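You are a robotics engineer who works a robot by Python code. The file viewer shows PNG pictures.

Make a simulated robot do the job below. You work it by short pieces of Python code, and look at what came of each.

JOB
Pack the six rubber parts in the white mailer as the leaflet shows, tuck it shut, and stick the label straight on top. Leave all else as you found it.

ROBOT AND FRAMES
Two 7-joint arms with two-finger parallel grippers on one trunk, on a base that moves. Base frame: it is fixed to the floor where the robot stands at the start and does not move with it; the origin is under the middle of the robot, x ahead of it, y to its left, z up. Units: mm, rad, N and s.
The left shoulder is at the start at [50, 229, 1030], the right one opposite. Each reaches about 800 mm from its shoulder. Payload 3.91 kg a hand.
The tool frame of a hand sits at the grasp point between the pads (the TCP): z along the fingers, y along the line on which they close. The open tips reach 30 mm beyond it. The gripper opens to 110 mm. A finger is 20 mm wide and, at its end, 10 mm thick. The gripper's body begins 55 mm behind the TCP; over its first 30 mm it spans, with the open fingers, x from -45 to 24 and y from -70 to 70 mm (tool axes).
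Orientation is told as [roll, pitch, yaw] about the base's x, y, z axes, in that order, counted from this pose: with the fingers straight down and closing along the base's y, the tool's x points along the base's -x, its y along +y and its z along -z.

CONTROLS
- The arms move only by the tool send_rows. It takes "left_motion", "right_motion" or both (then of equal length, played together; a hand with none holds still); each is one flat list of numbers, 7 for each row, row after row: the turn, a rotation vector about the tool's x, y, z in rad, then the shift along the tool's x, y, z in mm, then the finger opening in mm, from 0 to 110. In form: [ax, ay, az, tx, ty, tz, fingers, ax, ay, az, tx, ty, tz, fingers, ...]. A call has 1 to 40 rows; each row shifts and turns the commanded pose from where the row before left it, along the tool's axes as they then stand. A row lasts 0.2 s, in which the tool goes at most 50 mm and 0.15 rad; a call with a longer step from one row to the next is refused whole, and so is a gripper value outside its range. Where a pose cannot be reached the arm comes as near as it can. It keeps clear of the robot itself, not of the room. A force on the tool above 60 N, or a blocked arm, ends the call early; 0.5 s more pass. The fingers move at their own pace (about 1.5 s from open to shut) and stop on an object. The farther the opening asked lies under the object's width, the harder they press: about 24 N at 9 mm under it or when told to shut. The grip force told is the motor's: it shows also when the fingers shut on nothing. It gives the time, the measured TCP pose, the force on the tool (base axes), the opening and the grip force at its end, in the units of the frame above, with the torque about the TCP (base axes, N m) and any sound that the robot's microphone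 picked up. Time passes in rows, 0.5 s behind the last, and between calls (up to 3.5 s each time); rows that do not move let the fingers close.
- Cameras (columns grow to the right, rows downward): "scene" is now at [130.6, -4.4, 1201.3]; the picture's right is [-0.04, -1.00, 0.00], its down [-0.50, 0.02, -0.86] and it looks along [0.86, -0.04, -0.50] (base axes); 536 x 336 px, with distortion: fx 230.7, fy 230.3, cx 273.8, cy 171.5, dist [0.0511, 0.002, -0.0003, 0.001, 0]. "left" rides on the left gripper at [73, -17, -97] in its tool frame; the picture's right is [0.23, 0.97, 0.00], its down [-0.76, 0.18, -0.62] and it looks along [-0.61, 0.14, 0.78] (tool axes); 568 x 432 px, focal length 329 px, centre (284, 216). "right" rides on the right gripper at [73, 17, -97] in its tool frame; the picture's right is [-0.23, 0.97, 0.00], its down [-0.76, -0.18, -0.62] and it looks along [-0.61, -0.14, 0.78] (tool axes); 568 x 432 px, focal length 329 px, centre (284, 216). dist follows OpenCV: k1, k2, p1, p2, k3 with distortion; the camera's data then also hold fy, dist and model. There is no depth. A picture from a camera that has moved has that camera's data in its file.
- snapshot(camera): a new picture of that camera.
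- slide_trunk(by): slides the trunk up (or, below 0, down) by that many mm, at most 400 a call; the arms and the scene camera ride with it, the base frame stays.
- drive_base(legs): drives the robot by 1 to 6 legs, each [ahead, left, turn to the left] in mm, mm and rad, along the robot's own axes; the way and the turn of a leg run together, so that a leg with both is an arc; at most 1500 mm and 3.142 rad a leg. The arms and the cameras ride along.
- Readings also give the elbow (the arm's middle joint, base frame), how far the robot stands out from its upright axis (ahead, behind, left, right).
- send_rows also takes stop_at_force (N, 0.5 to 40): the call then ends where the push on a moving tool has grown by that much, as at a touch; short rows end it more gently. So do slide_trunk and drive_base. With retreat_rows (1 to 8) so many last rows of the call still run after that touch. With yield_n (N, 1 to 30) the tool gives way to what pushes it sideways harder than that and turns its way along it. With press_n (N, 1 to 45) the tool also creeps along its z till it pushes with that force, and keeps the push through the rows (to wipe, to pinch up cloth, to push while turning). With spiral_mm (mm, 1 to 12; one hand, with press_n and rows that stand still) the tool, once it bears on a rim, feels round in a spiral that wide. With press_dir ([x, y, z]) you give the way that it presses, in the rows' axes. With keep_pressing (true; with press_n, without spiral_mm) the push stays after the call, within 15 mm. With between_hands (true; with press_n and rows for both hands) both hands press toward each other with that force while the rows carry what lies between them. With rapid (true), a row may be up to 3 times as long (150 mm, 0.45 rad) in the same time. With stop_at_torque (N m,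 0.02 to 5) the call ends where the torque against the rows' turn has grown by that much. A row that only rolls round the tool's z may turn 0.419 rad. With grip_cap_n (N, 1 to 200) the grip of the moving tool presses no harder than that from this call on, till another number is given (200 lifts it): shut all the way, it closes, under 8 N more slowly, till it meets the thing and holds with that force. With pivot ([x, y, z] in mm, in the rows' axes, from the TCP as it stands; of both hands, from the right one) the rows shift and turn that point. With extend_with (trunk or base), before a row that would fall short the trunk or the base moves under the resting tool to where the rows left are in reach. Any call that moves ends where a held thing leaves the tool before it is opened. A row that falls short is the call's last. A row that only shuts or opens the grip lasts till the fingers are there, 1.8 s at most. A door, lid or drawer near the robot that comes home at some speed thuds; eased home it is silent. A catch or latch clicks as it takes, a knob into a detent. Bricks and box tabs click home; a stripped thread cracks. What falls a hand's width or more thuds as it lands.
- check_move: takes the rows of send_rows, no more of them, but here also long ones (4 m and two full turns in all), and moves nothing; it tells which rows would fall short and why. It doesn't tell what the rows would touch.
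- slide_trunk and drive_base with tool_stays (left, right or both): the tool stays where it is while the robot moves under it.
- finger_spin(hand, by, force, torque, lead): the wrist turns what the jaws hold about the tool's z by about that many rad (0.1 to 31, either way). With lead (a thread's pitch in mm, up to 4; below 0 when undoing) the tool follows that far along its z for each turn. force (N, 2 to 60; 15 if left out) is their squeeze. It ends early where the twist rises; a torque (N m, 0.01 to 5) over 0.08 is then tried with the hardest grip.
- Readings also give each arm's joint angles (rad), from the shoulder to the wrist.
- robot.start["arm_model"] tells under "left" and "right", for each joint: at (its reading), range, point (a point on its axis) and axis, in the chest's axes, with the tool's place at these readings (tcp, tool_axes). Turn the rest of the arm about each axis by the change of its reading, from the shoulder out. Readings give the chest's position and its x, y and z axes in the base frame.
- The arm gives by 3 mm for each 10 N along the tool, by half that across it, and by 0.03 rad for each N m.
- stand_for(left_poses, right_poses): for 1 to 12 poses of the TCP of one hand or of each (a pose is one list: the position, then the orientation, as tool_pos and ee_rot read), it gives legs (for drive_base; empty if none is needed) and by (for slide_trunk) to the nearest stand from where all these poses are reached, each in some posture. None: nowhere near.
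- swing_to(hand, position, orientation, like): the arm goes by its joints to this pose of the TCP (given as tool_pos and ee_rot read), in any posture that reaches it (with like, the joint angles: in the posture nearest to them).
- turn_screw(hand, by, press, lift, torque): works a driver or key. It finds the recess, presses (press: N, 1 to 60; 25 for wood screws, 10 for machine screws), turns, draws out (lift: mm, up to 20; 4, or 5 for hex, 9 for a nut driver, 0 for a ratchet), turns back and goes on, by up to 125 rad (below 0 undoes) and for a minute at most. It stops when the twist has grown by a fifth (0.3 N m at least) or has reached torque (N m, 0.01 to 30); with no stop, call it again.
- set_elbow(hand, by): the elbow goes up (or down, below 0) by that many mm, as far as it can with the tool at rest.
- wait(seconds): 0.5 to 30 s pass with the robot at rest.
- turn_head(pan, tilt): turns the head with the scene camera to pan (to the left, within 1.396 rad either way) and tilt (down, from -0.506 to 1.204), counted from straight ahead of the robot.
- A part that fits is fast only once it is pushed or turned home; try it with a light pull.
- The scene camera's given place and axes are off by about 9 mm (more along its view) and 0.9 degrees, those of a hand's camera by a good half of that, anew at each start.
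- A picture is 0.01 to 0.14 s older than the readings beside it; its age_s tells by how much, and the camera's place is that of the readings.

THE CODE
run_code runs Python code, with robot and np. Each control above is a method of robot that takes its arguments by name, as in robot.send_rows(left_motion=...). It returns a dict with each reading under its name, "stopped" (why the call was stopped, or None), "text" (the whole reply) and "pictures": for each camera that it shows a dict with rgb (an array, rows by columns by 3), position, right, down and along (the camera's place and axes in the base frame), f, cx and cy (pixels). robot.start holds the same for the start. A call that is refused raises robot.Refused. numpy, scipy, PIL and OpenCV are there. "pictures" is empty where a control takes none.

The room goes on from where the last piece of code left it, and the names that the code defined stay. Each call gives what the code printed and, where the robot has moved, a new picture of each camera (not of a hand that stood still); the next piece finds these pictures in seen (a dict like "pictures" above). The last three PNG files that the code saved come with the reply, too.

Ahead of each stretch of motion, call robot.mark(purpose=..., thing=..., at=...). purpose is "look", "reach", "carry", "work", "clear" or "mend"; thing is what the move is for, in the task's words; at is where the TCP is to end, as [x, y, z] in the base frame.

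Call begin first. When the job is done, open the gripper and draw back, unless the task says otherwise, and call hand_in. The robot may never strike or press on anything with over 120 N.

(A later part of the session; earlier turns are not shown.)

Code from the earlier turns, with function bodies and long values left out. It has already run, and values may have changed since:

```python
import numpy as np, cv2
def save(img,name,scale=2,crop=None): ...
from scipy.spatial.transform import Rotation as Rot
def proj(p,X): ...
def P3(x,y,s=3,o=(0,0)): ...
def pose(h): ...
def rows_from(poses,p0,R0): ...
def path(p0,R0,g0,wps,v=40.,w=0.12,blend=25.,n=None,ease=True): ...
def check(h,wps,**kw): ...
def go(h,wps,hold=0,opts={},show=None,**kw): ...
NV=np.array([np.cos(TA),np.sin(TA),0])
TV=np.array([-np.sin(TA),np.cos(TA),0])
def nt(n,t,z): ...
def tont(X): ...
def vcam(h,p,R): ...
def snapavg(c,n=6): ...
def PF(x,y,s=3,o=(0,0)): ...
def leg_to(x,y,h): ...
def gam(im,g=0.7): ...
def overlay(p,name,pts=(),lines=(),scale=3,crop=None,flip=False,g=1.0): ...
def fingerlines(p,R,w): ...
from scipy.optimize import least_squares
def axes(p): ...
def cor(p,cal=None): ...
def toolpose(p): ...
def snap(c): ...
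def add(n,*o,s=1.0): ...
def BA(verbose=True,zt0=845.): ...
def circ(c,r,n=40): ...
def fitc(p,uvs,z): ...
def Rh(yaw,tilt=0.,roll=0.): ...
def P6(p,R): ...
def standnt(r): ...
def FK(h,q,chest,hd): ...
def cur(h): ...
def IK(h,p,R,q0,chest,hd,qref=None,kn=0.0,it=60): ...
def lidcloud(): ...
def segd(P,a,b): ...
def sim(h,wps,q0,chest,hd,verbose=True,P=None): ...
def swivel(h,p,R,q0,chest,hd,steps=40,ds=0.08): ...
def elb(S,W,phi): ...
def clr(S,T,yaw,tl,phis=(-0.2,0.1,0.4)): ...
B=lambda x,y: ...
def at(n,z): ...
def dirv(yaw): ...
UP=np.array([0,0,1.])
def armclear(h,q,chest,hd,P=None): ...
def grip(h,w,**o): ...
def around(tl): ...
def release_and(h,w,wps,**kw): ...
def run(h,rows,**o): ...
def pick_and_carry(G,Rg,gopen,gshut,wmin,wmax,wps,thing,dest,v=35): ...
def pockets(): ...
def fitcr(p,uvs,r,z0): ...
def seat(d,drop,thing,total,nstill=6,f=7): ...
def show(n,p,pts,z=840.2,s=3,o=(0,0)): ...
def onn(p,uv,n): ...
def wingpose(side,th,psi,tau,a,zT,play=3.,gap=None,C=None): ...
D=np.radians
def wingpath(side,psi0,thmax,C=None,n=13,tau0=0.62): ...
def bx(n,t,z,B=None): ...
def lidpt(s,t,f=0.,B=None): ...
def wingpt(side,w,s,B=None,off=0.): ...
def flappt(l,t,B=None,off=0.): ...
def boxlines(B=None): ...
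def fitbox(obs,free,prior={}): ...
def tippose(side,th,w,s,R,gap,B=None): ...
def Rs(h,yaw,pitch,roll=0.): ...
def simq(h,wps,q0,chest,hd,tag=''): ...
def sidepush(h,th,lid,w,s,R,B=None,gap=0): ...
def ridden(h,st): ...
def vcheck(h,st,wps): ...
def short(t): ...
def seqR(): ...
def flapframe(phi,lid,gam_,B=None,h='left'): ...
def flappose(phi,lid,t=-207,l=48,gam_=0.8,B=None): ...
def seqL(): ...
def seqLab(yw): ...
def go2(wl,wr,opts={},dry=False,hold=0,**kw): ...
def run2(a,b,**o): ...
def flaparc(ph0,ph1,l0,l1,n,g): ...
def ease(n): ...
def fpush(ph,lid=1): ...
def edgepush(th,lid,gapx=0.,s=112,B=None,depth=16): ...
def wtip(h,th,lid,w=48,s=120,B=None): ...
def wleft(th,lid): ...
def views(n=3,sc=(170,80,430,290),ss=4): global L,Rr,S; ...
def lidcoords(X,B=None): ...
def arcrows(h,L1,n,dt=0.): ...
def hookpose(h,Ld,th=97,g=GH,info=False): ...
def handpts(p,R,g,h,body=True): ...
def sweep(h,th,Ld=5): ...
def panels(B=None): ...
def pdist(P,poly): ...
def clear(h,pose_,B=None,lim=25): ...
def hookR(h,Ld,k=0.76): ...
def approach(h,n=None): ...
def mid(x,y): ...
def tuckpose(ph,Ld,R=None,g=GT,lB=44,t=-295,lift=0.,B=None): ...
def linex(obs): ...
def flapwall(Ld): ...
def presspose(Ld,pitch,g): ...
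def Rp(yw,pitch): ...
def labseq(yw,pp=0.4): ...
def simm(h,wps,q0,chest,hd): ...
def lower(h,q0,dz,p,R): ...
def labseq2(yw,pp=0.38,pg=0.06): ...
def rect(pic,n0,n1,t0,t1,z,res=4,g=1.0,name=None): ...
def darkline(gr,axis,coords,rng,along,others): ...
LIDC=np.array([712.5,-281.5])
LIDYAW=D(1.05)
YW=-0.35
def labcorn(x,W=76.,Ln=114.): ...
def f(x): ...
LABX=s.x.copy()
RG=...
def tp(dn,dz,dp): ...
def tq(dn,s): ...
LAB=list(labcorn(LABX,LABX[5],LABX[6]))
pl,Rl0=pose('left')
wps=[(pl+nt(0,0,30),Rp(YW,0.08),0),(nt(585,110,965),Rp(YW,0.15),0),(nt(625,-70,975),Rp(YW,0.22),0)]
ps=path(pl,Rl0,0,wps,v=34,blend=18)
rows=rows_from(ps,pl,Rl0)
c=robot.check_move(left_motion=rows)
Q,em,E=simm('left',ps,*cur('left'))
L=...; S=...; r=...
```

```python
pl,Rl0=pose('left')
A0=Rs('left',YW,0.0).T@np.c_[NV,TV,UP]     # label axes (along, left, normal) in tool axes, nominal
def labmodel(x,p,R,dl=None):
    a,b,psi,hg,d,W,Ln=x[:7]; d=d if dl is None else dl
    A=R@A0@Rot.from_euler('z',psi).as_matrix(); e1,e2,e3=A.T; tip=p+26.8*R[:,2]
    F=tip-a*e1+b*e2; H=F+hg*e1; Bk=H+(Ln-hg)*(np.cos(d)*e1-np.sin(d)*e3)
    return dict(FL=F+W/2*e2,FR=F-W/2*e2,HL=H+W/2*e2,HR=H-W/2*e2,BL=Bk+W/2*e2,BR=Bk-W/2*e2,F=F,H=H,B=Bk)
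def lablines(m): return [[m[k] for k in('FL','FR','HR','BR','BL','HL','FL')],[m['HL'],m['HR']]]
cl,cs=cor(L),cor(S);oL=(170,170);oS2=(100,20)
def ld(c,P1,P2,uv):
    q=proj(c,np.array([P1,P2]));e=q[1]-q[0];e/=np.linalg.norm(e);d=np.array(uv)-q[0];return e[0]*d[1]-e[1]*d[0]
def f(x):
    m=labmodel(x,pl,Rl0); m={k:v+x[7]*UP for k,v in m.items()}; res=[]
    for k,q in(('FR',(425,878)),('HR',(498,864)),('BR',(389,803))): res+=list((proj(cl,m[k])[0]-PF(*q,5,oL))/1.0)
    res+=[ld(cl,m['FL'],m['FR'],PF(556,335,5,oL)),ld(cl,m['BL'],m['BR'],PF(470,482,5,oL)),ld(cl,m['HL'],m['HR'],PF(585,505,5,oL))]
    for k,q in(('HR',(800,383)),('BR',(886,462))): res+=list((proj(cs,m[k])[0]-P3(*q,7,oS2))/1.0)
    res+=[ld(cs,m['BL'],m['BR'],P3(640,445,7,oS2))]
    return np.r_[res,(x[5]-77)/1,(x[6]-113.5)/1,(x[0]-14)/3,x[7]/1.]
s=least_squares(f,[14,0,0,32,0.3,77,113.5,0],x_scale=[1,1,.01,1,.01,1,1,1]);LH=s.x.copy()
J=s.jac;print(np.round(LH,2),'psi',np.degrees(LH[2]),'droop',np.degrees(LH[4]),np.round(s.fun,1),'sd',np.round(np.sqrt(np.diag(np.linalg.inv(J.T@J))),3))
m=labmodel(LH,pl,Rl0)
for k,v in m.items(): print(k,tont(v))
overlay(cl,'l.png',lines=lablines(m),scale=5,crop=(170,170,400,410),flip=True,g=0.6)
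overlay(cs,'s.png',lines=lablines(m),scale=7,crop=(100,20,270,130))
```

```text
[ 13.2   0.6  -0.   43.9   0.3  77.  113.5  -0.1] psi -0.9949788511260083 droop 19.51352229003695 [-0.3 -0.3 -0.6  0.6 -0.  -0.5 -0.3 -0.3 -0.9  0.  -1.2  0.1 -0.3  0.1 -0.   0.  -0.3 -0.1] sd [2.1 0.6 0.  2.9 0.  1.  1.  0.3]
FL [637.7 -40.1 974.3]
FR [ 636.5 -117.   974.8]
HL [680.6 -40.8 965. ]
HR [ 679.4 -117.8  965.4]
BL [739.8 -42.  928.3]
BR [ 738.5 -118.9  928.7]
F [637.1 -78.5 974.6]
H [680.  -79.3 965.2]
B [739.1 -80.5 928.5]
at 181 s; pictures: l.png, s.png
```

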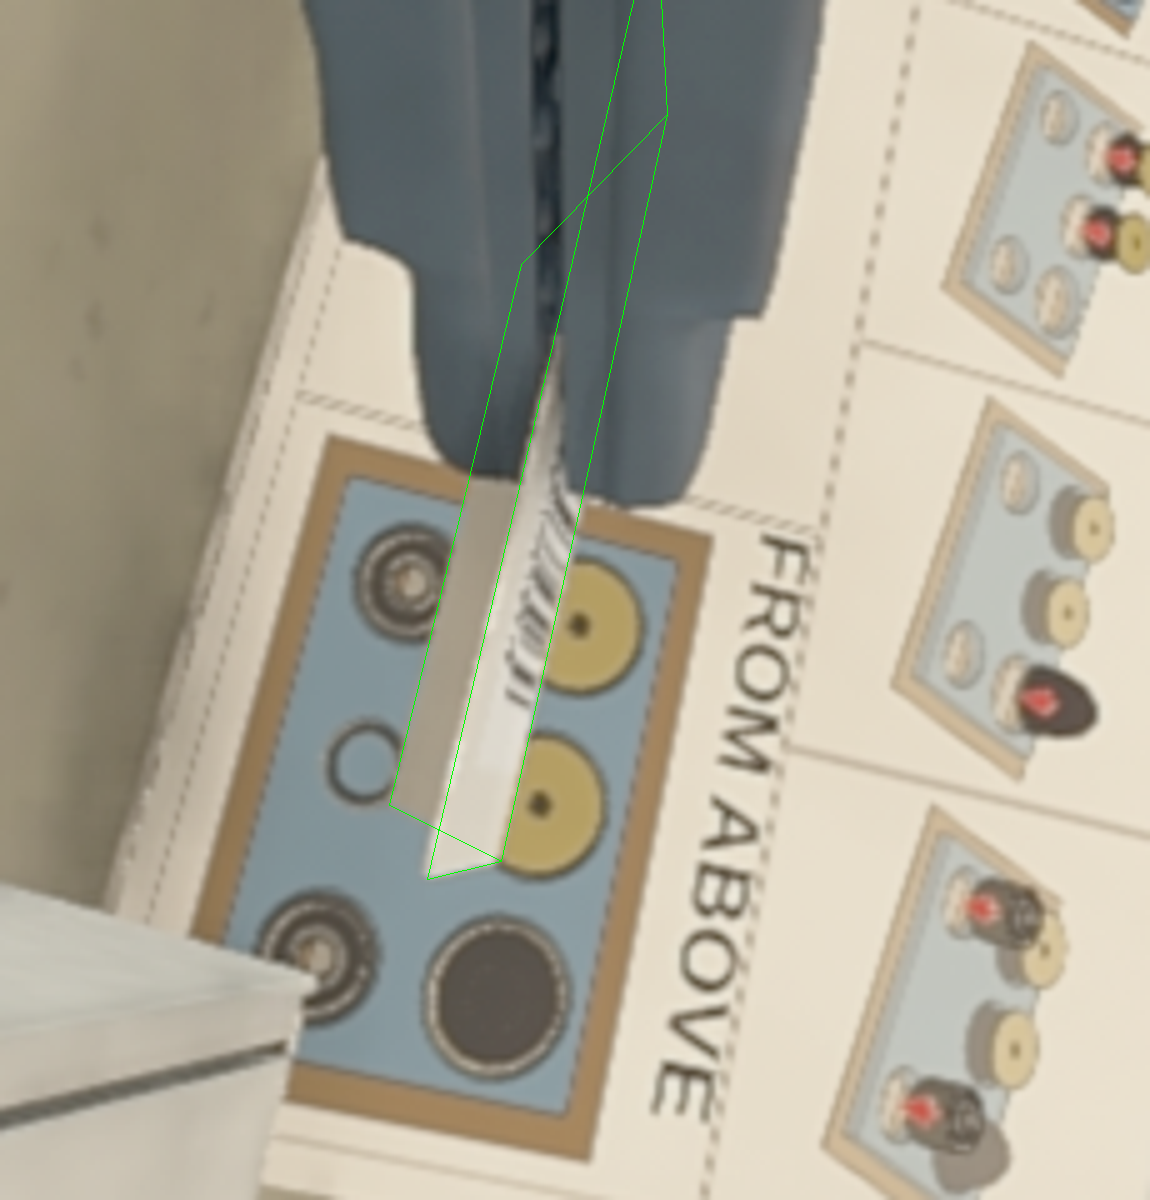

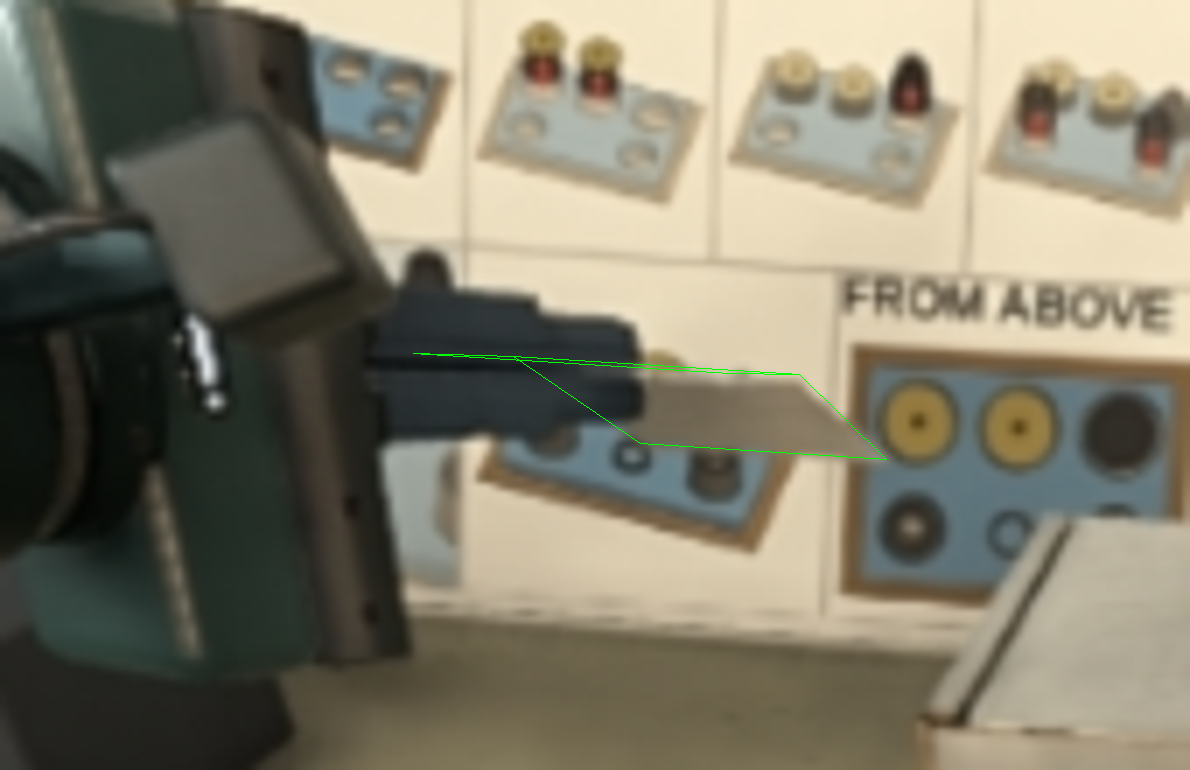

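```python
# heading of the label in the hand, also from the pick-up
e=(RG@A0)[:,0]; print('hand yaw error at pinch',np.degrees(np.arctan2(e@TV,e@NV)),'label on dispenser',np.degrees(LABX[3]),'sd psi',np.degrees(np.sqrt(np.linalg.inv(J.T@J)[2,2])))
LH[2]=D(-0.9)
ZL=900.3
aL=dirv(LIDYAW);bL=dirv(LIDYAW+np.pi/2)
Bt=nt(LIDC[0],LIDC[1],ZL)+56.75*aL
def laypose(alpha,pitch,lift=0.):
    H=Bt+(LH[6]-LH[3])*(-np.cos(alpha)*aL+np.sin(alpha)*UP)+lift*UP
    A=Rot.from_rotvec(bL*pitch).as_matrix()@np.c_[aL,bL,UP]
    R=A@(A0@Rot.from_euler('z',LH[2]).as_matrix()).T
    tip=H-(LH[3]-LH[0])*A[:,0]-LH[1]*A[:,1]
    return tip-26.8*R[:,2],R,0
HOV=laypose(0.22+LH[4],0.22,9)
LAY=[laypose(*x) for x in[(0.56,0.22,2),(0.5,0.25,0),(0.38,0.32,0),(0.25,0.39,0),(0.13,0.45,0),(0.04,0.49,0),(0,0.5,0)]]
print(tont(HOV[0]),[tont(x[0]) for x in LAY[::3]],clear('left',LAY[-1],lim=20))
RW2=Rs('right',1.35,0.85)
def rpress(n,t,z,R=None): R=RW2 if R is None else R; return nt(n,t,z)-R@np.array([0,-10,26.8]),R,0
wl=[(HOV[0]+nt(-8,40,14),HOV[1],0),(HOV[0]+nt(0,4,5),HOV[1],0),HOV]; wr=[rpress(738,-362,935)]
pr,Rr0=pose('right')
a=rows_from(wl+LAY+[LAY[-1]]*2,pl,Rl0);b=rows_from(wr*10+[rpress(738,-282,920),rpress(738,-282,900)],pr,Rr0)
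print(robot.check_move(left_motion=a,right_motion=b)['text'])
Q,em,E=simm('left',wl+LAY,*cur('left'));print(em,np.round(Q.min(0),2),np.round(Q.max(0),2))
Q,em,E=simm('right',wr+[rpress(760,-250,900),rpress(660,-250,900)],*cur('right'));print(em,np.round(Q.min(0),2),np.round(Q.max(0),2))
Pl,nf=handpts(*LAY[-1],'left');Pr,nf=handpts(*rpress(738,-282,900),'right')
from scipy.spatial.distance import cdist
print('hand gap',cdist(Pl,Pr).min(),clear('right',rpress(738,-282,900.5),lim=25))
```

```text
hand yaw error at pinch 0.5536625573468633 label on dispenser -0.4224862246057255 sd psi 0.3564018486321338
[ 655.5 -274.3  958.5] [array([ 655.4, -274.3,  951.5]), array([ 649.8, -274.4,  938.8]), array([ 650.3, -274.4,  927.2])] {'lid:f-': 13.1, 'lid:f+': 4.3, 'flap:f+': 17.6}
every row is in reach
0.011858703193889163 [ 1.6  0.5 -1.3  2.  -2.7  0.9 -0.5] [ 1.6  1.2 -1.2  2.3 -2.3  1.4 -0.2]
0.027203381669019745 [ 1.6  0.1 -1.1  0.7 -1.5  1.4 -2.3] [ 1.7  0.4 -1.   1.4 -1.4  1.6 -1.8]
hand gap 15.96385316350898 {'wr:body': 22.7, 'lid:f-': 0.0, 'lid:f+': 6.6, 'lid:body': 21.9}
at 181 s; pictures: scene
```

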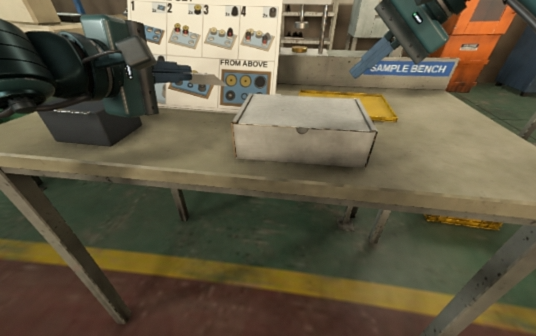

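```python
LH[2]=D(-0.98)
HOV=laypose(0.28+LH[4]-0.02,0.28,9)
wl=[(HOV[0]+nt(-8,45,12),HOV[1],0),(HOV[0]+nt(0,3,5),HOV[1],0),HOV]
robot.mark(purpose='carry',thing='label',at=[float(x) for x in HOV[0]])
r=go2(wl,wr,v=30,blend=15)
L=snapavg('left',6);S=snapavg('scene',8);Rr=snapavg('right',6)
pl,Rl0=pose('left');m=labmodel(LH,pl,Rl0,dl=LH[4]-0.02)
for k in('F','H','B'): print(k,tont(m[k]))
tgt=[Bt+38.5*bL,Bt-38.5*bL,Bt-38.5*bL-113.5*aL,Bt+38.5*bL-113.5*aL,Bt+38.5*bL]
overlay(cor(L),'l.png',lines=lablines(m)+[tgt]+boxlines()[4:5],scale=2,flip=True,g=0.7)
overlay(cor(Rr),'r.png',lines=lablines(m)+[tgt],scale=2,flip=True)
overlay(cor(S),'s.png',lines=lablines(m)+[tgt],scale=6,crop=(220,40,400,170))
```

```text
9 every row is in reach
time_s: 183.5
left_tool_pos: [712.4, -3.2, 962.5]
left_ee_rot: [-1.304, 0.088, 1.656]
left_contact_force: [0.6, -0.3, 0.8]
left_wrist_torque: [-0.01, 0.0, -0.02]
left_gripper_width: 0.3
left_gripper_force: 24.6
left_joint angles: [1.644, 0.49, -1.311, 2.012, -2.597, 1.299, -0.243]
right_tool_pos: [822.0, -64.7, 962.8]
right_ee_rot: [0.72, 0.005, 0.163]
right_contact_force: [0.3, 0.7, 0.4]
right_wrist_torque: [-0.01, -0.01, -0.02]
right_gripper_width: 0.0
right_gripper_force: 18.7
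right_joint angles: [1.674, 0.382, -1.004, 0.962, -1.365, 1.573, -2.234]
left joints allow a turn about the tool's z of: [4.014, -3.665]
right joints allow a turn about the tool's z of: [5.236, -0.698]
robot x, y, heading: [229.0, -216.6, 0.405]
chest position: [230.1, -216.8, 912.2]
L [ 657.7 -273.8  962.5] R [ 735.7 -372.4  962.8]
F [ 669.5 -281.8  959.1]
H [ 711.7 -281.1  947. ]
B [ 769.1 -280.1  907.6]
at 183 s; pictures: scene, right, left, l.png, r.png, s.png
```

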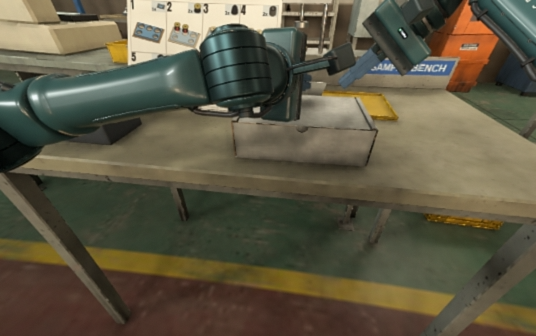

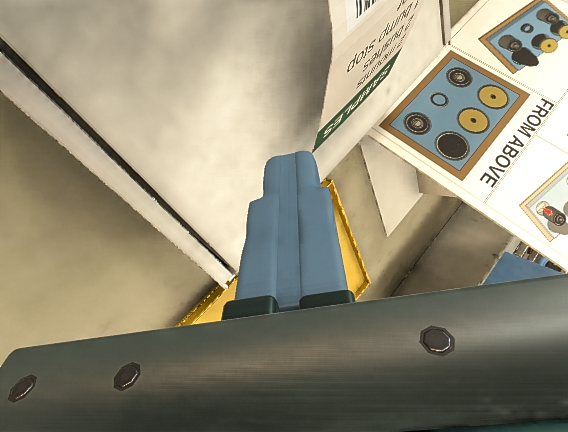

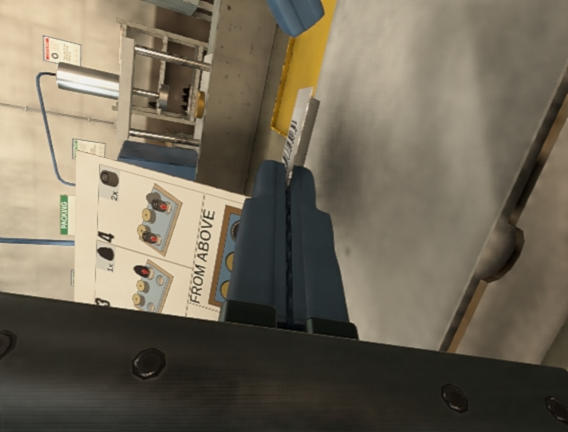

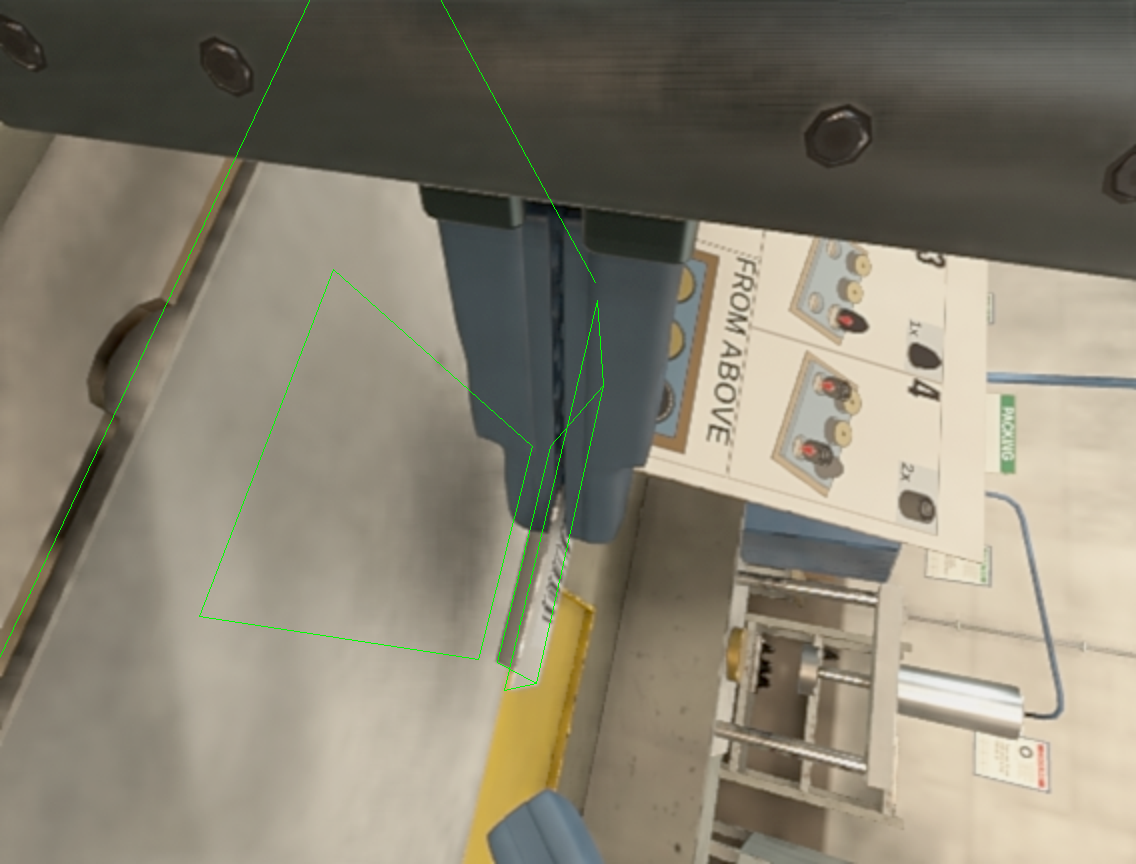

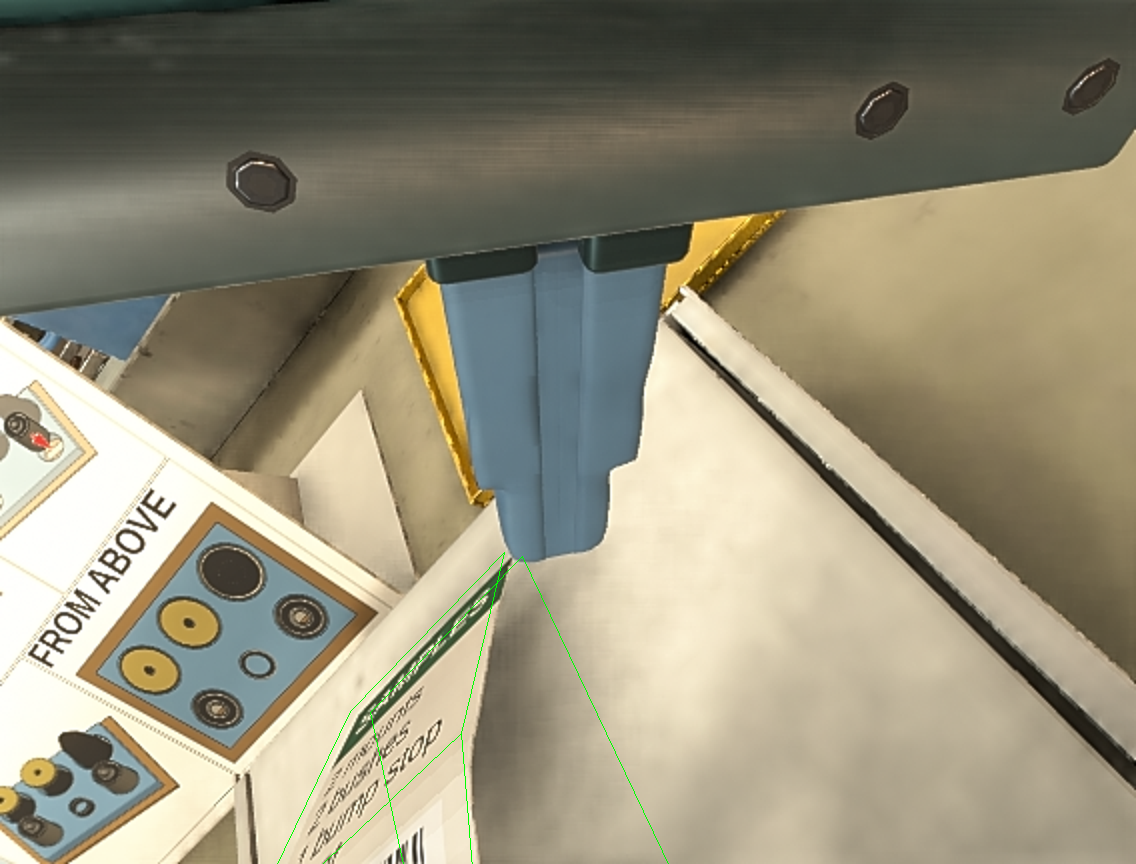

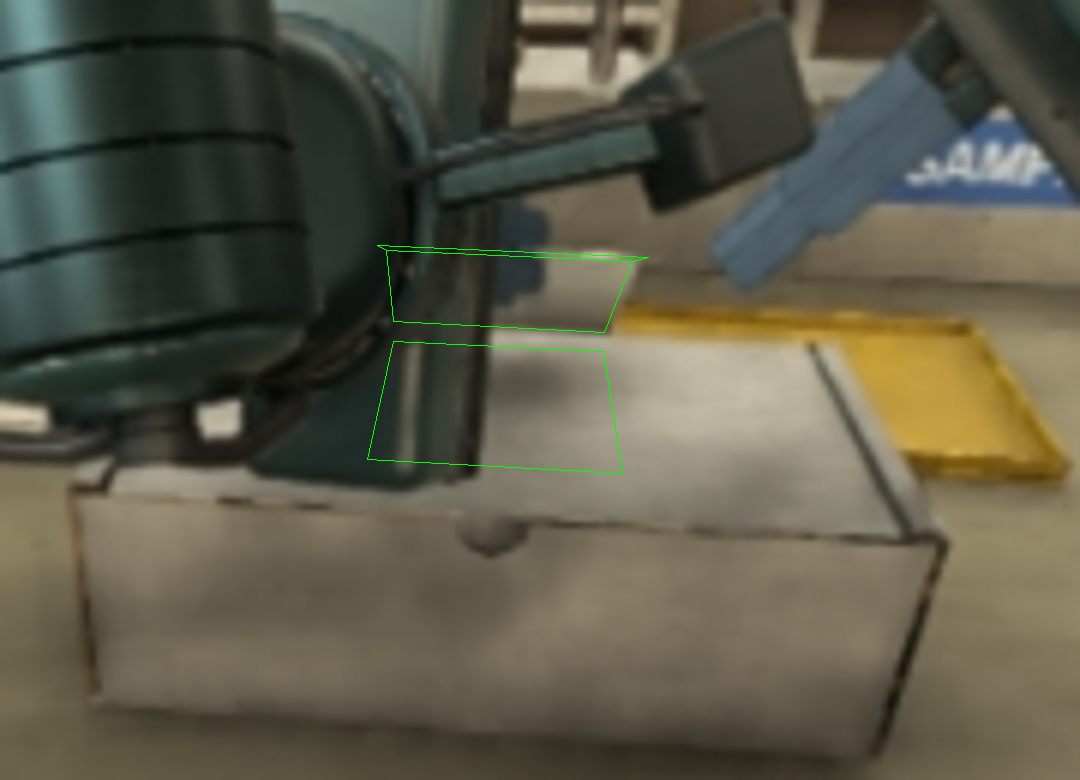

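```python
im,ns,ts=rect(Rr,720,820,-410,-150,899.5,res=4,name='r.png')
im2,ns2,ts2=rect(Rr,720,820,-410,-150,907.6,res=4,name='r2.png')
save(np.ascontiguousarray(Rr['rgb'][::-1,::-1]),'r3.png',6,(110,240,280,432))
```

```text
at 183 s; pictures: r.png, r2.png, r3.png
```

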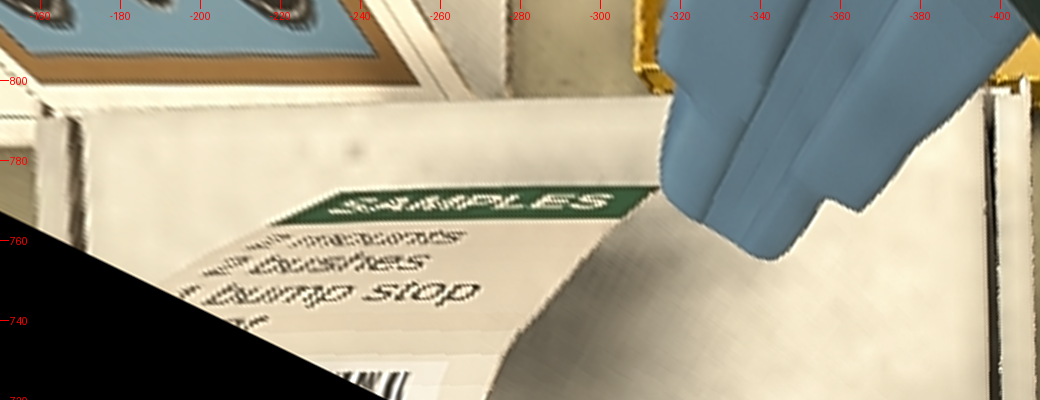

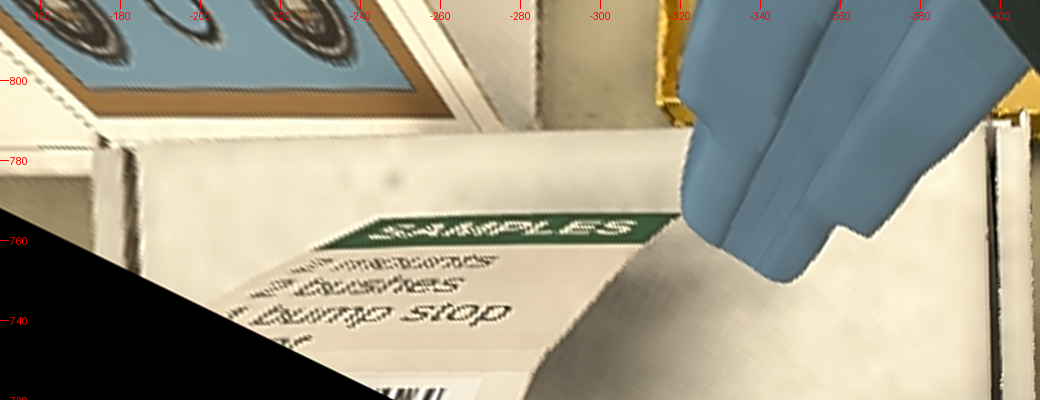

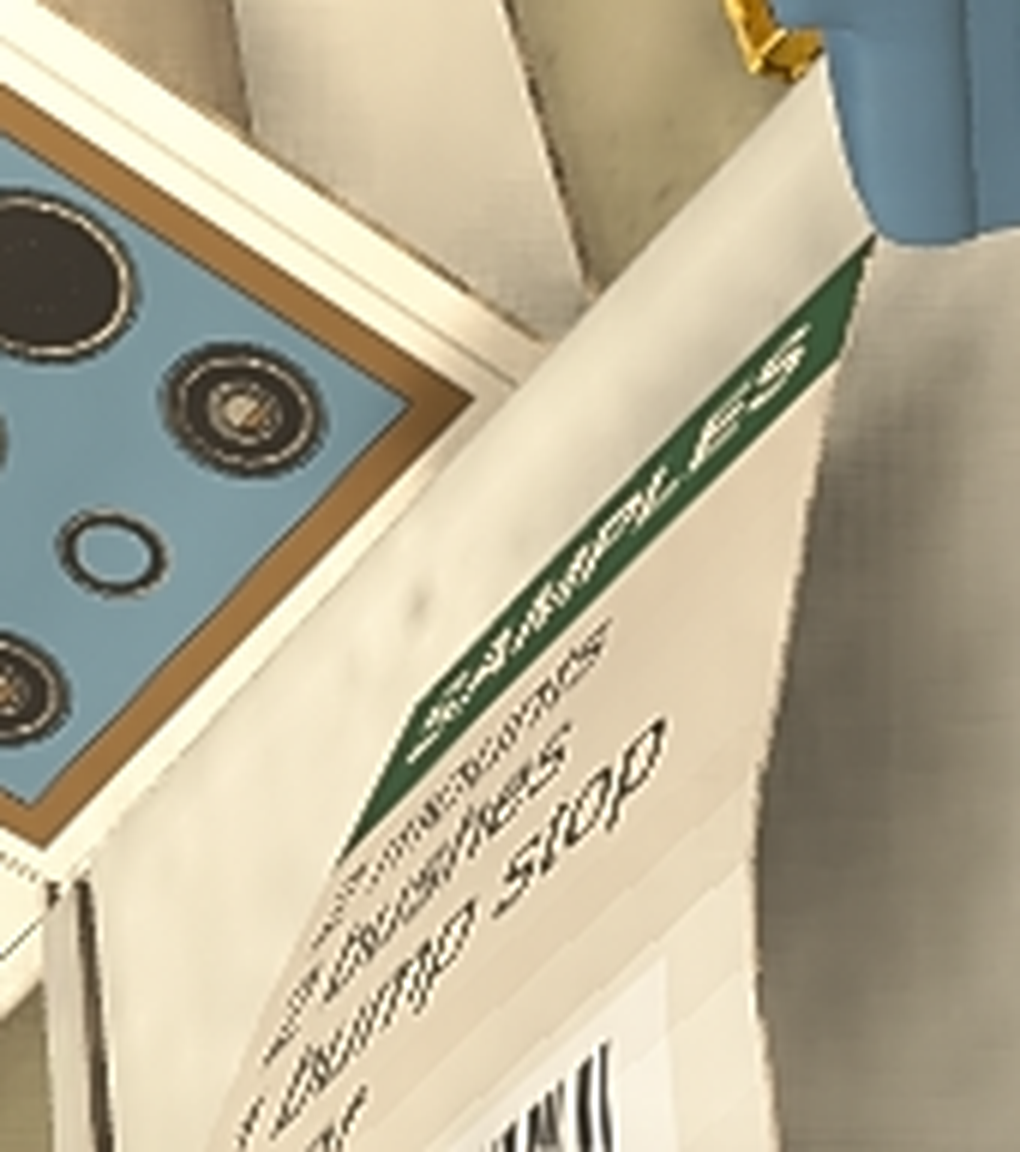

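```python
pl,Rl0=pose('left')
LAY=[laypose(*x) for x in[(0.6,0.28,3),(0.56,0.29,0),(0.45,0.33,0),(0.33,0.38,0),(0.2,0.43,0),(0.09,0.48,0),(0.02,0.5,0),(0,0.51,-0.5)]]
rows=rows_from(LAY,pl,Rl0)
c=robot.check_move(left_motion=rows);print(c['text'],tont(LAY[-1][0]))
if 'every row' in c['text']:
    robot.mark(purpose='carry',thing='label',at=[float(x) for x in LAY[-1][0]])
    r=run('left',rows,stop_at_force=4)
    L=snapavg('left',6);S=snapavg('scene',8);Rr=snapavg('right',6)
    overlay(cor(L),'l.png',lines=[tgt],scale=3,crop=(80,120,420,432),flip=True,g=0.7)
    overlay(cor(Rr),'r.png',lines=[tgt],scale=3,crop=(100,200,450,432),flip=True)
    im,ns,ts=rect(Rr,680,820,-410,-150,900,res=4,name='r2.png')
```

```text
every row is in reach [ 650.6 -274.4  927.2]
time_s: 185.6
left_tool_pos: [705.7, -7.1, 929.4]
left_ee_rot: [-1.082, 0.164, 1.692]
left_contact_force: [0.1, -0.7, -0.1]
left_wrist_torque: [0.01, 0.04, -0.03]
left_gripper_width: 0.3
left_gripper_force: 23.2
left_joint angles: [1.623, 0.476, -1.279, 1.981, -2.382, 1.356, -0.251]
left joints allow a turn about the tool's z of: [3.84, -3.84]
robot x, y, heading: [229.0, -216.6, 0.405]
chest position: [230.2, -216.8, 912.2]
[ 650.  -274.9  929.4]
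at 186 s; pictures: scene, left, l.png, r.png, r2.png
```

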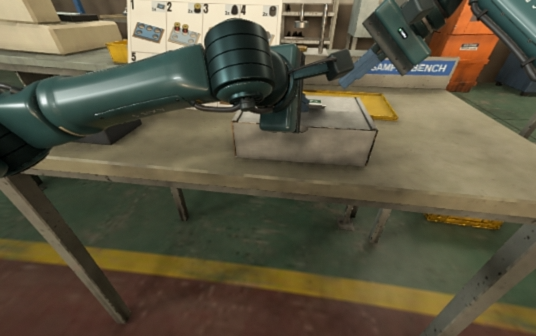

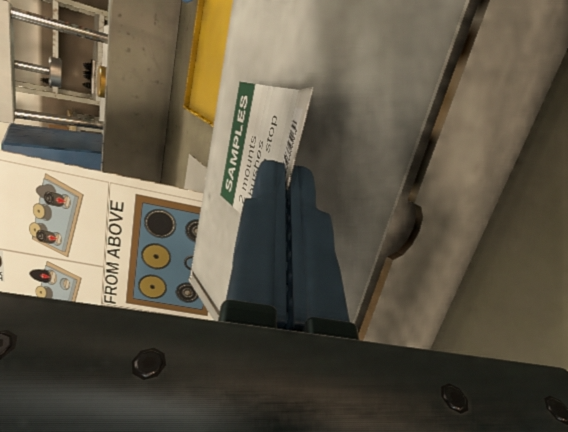

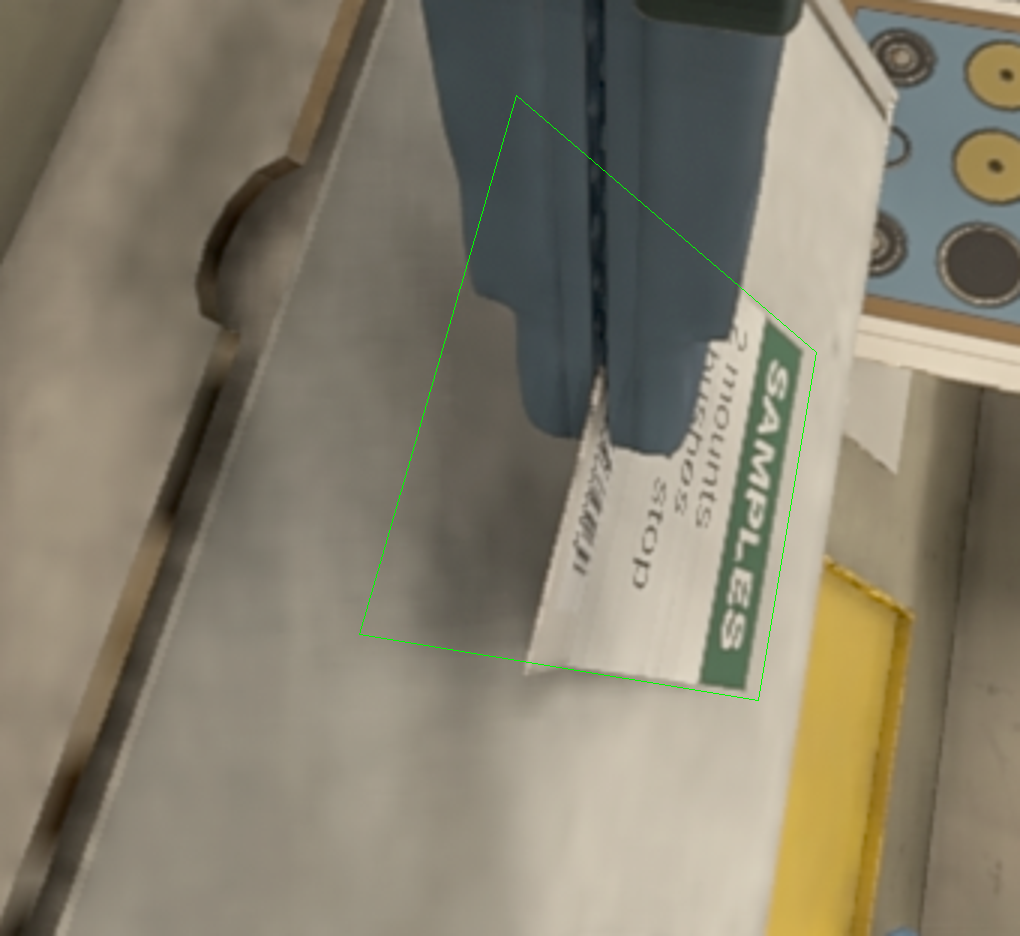

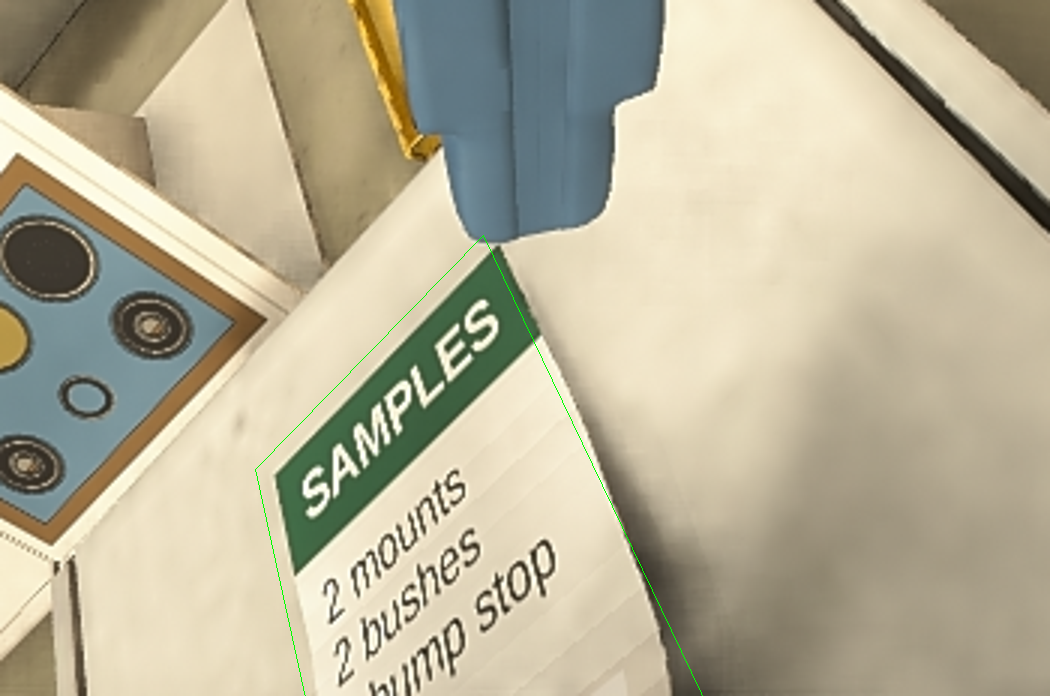

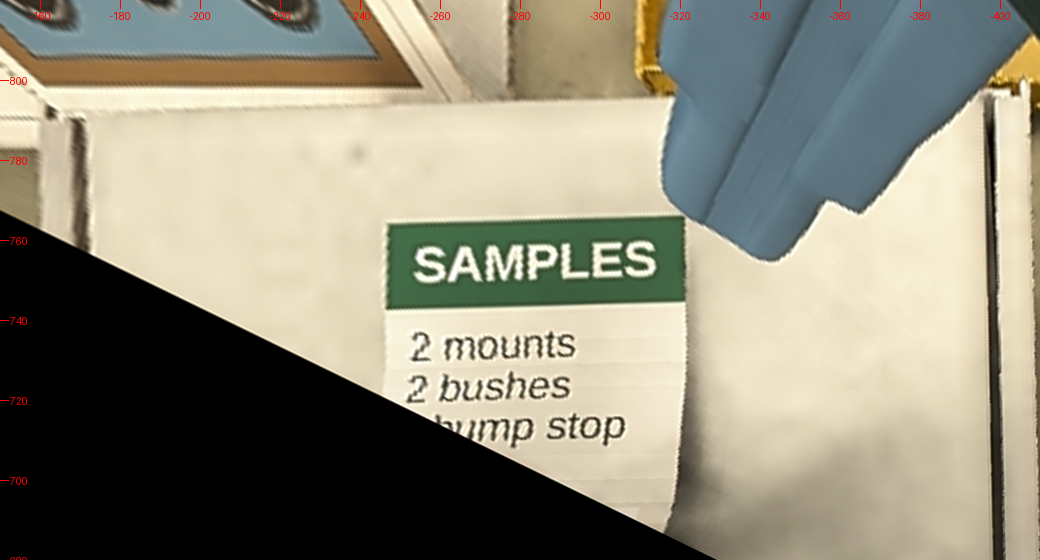

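```python
pr,Rr0=pose('right')
TK=rpress(750,-282,905)
ps=path(pr,Rr0,0,[rpress(748,-305,924),rpress(750,-284,912),TK],v=26,blend=10)
rows=rows_from(ps,pr,Rr0)
c=robot.check_move(right_motion=rows);print(len(ps),c['text'])
if 'every row' in c['text']:
    robot.mark(purpose='reach',thing='label',at=[float(x) for x in TK[0]])
    r=run('right',rows)
    if not r['stopped']:
        PD=[float(x) for x in RW2.T@np.array([0,0,-1.])]
        robot.mark(purpose='work',thing='label',at=[float(x) for x in rpress(750,-282,900)[0]])
        r=run('right',[0,0,0,0,0,0,0.]*6,press_n=7,press_dir=PD,keep_pressing=True); print(r['text'][-400:])
    L=snapavg('left',5);Rr=snapavg('right',5)
    overlay(cor(L),'l.png',lines=[tgt],scale=3,crop=(80,120,420,432),flip=True,g=0.7)
    overlay(cor(Rr),'r.png',lines=[tgt],scale=2,flip=True)
```

```text
6 every row is in reach
time_s: 187.3
right_tool_pos: [800.4, 14.8, 931.4]
right_ee_rot: [0.725, -0.004, 0.173]
right_contact_force: [0.2, 0.9, -0.3]
right_wrist_torque: [0.02, 0.0, -0.02]
right_gripper_width: 0.0
right_gripper_force: 18.3
right_joint angles: [1.648, 0.213, -1.051, 0.883, -1.421, 1.452, -2.211]
right joints allow a turn about the tool's z of: [5.236, -0.698]
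robot x, y, heading: [229.0, -216.6, 0.405]
chest position: [230.1, -216.8, 912.2]
[ 745.9 -290.6  931.4]
time_s: 188.6
right_tool_pos: [801.1, 13.7, 926.1]
right_ee_rot: [0.733, -0.011, 0.172]
right_contact_force: [0.9, 0.1, 9.0]
right_mean force: [-0.1, -0.06, 3.49]
right_still pressing with: 7
right_wrist_torque: [0.14, -0.03, -0.01]
right_gripper_width: 0.0
right_gripper_force: 18.7
right_joint angles: [1.63, 0.225, -1.051, 0.909, -1.422, 1.433, -2.208]
right joints allow a turn about the tool's z of: [5.236, -0.698]
robot x, y, heading: [229.0, -216.6, 0.405]
chest position: [229.9, -216.9, 912.3]
[ 746.2 -291.9  926.1]
433, -2.208]
right_elbow: [666.7, -335.9, 942.8]
right joints allow a turn about the tool's z of: [5.236, -0.698]
trunk travel left (down, up): [-136.0, 367.0]
robot x, y, heading: [229.0, -216.6, 0.405]
stands out: [653.0, 295.0, 417.0, 356.0]
chest position: [229.9, -216.9, 912.3]
chest axes: [[0.9191, 0.394, 0.0006], [-0.394, 0.9191, 0.0], [-0.0005, -0.0003, 1.0]]
head pan, tilt: [0.122, 0.621]
at 189 s; pictures: scene, right, l.png, r.png
```

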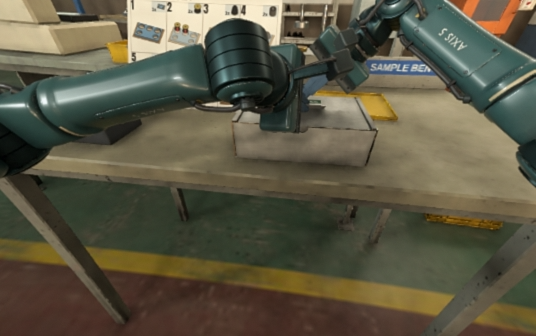

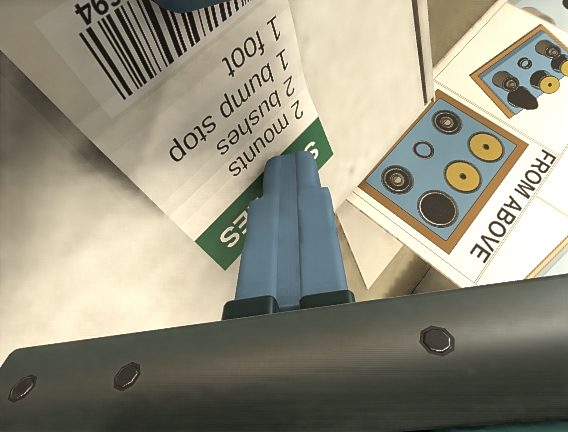

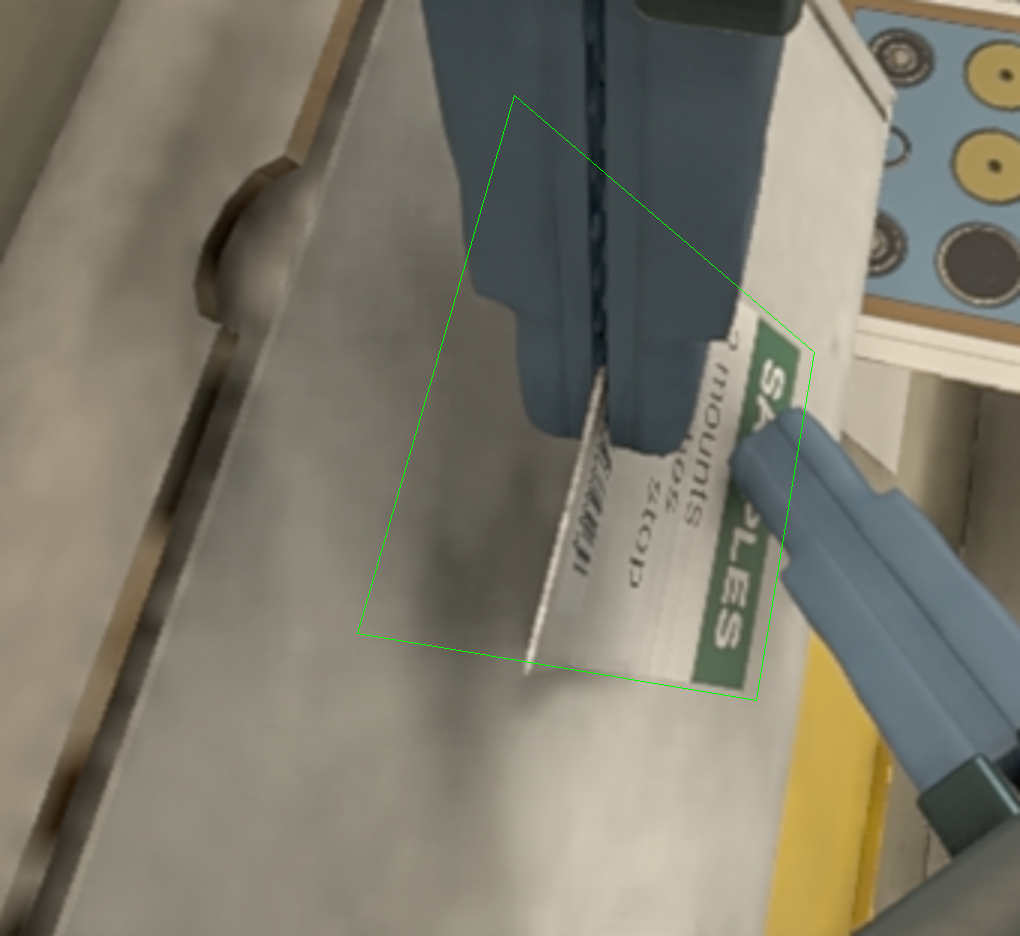

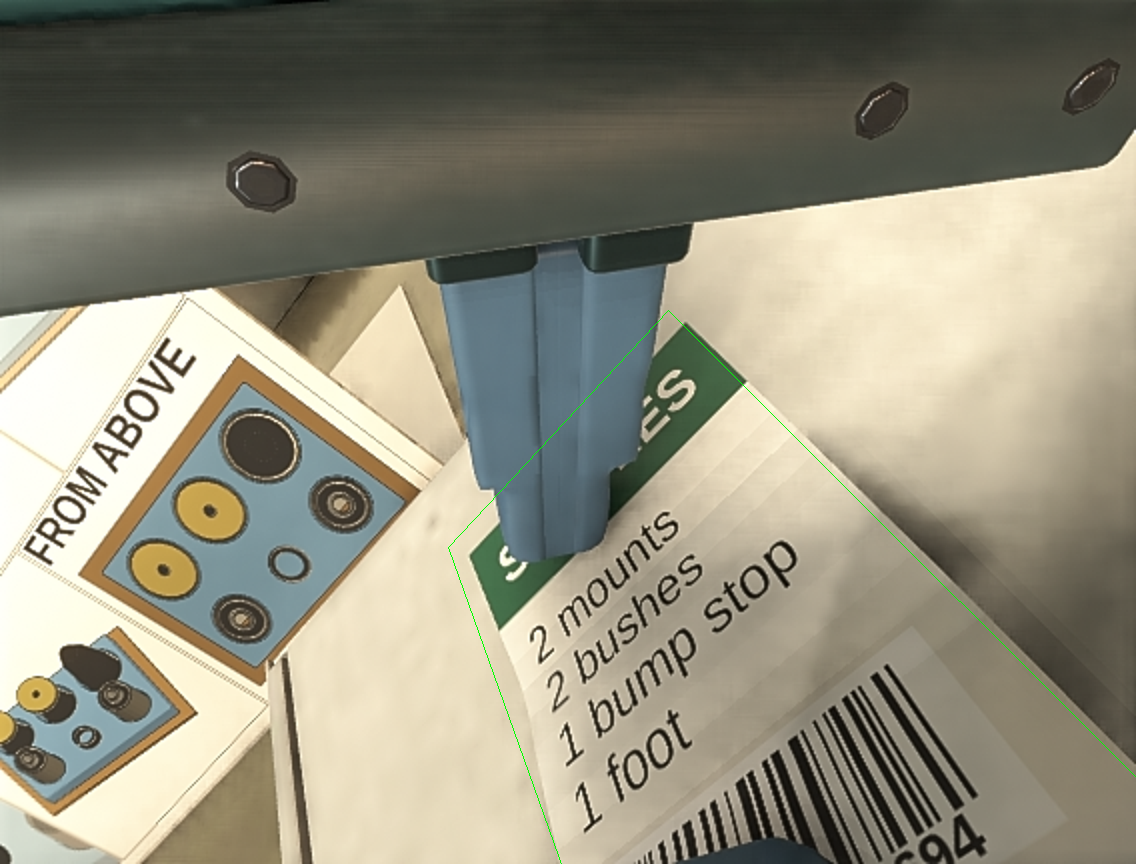

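```python
pl,Rl0=pose('left')
e1=(Rl0@A0)[:,0]
END=nt(570,-130,990)
wps=[(pl-26*e1+1*UP,Rl0,8),(pl-55*e1+nt(0,25,5),Rl0,60),(END,Rl0,60)]
ps=path(pl,Rl0,8,wps,v=28,blend=10)
ps=[(p,R,8 if np.linalg.norm(p-pl)<40 else 60) for p,R,g in ps]
for x in ps: print(tont(x[0]),x[2],clear('left',x,lim=14))
rows=[0,0,0,0,0,0,8.]+rows_from(ps,pl,Rl0)
c=robot.check_move(left_motion=rows);print(c['text'])
if 'every row' in c['text']:
    robot.mark(purpose='clear',thing='label',at=[float(x) for x in END])
    r=run('left',rows); print([l for l in r['text'].split('\n') if 'right_' in l or 'sound' in l])
    L=snapavg('left',5);Rr=snapavg('right',5);S=snapavg('scene',8)
    overlay(cor(Rr),'r.png',lines=[tgt],scale=2,flip=True)
    overlay(cor(S),'s.png',lines=[tgt],scale=6,crop=(220,40,400,170))
```

```text
[ 640.2 -275.4  935.6] 8 {'lid:f+': 9.0}
[ 623.1 -271.5  946.4] 8 {}
[ 606.6 -256.   958.2] 60 {}
[ 597.4 -234.1  965.6] 60 {}
[ 591.  -209.9  971.3] 60 {}
[ 584.7 -185.7  976.9] 60 {}
[ 578.3 -161.5  982.6] 60 {}
[ 572.9 -140.9  987.4] 60 {}
[ 570. -130.  990.] 60 {}
every row is in reach
time_s: 191.3
left_tool_pos: [577.4, 94.6, 988.8]
left_ee_rot: [-1.088, 0.161, 1.691]
left_contact_force: [0.4, 0.2, -0.1]
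left_wrist_torque: [0.02, 0.0, 0.02]
left_gripper_width: 59.8
left_gripper_force: 0.0
left_joint angles: [1.686, 0.984, -1.026, 2.297, -1.984, 1.363, -0.426]
left joints allow a turn about the tool's z of: [2.618, -3.84]
robot x, y, heading: [229.0, -216.6, 0.405]
chest position: [228.8, -216.9, 914.1]
[ 570.  -132.   988.8]
['right_tool_pos: [801.1, 13.7, 926.1]', 'right_ee_rot: [0.733, -0.011, 0.172]', 'right_contact_force: [1.8, 0.5, 8.6]', 'right_still pressing with: 7', 'right_wrist_torque: [0.1, -0.02, 0.02]', 'right_gripper_width: 0.0', 'right_gripper_force: 18.7', 'right_joint angles: [1.628, 0.227, -1.051, 0.913, -1.422, 1.431, -2.208]', 'right_elbow: [666.7, -335.9, 942.8]']
at 191 s; pictures: scene, left, r.png, s.png
```

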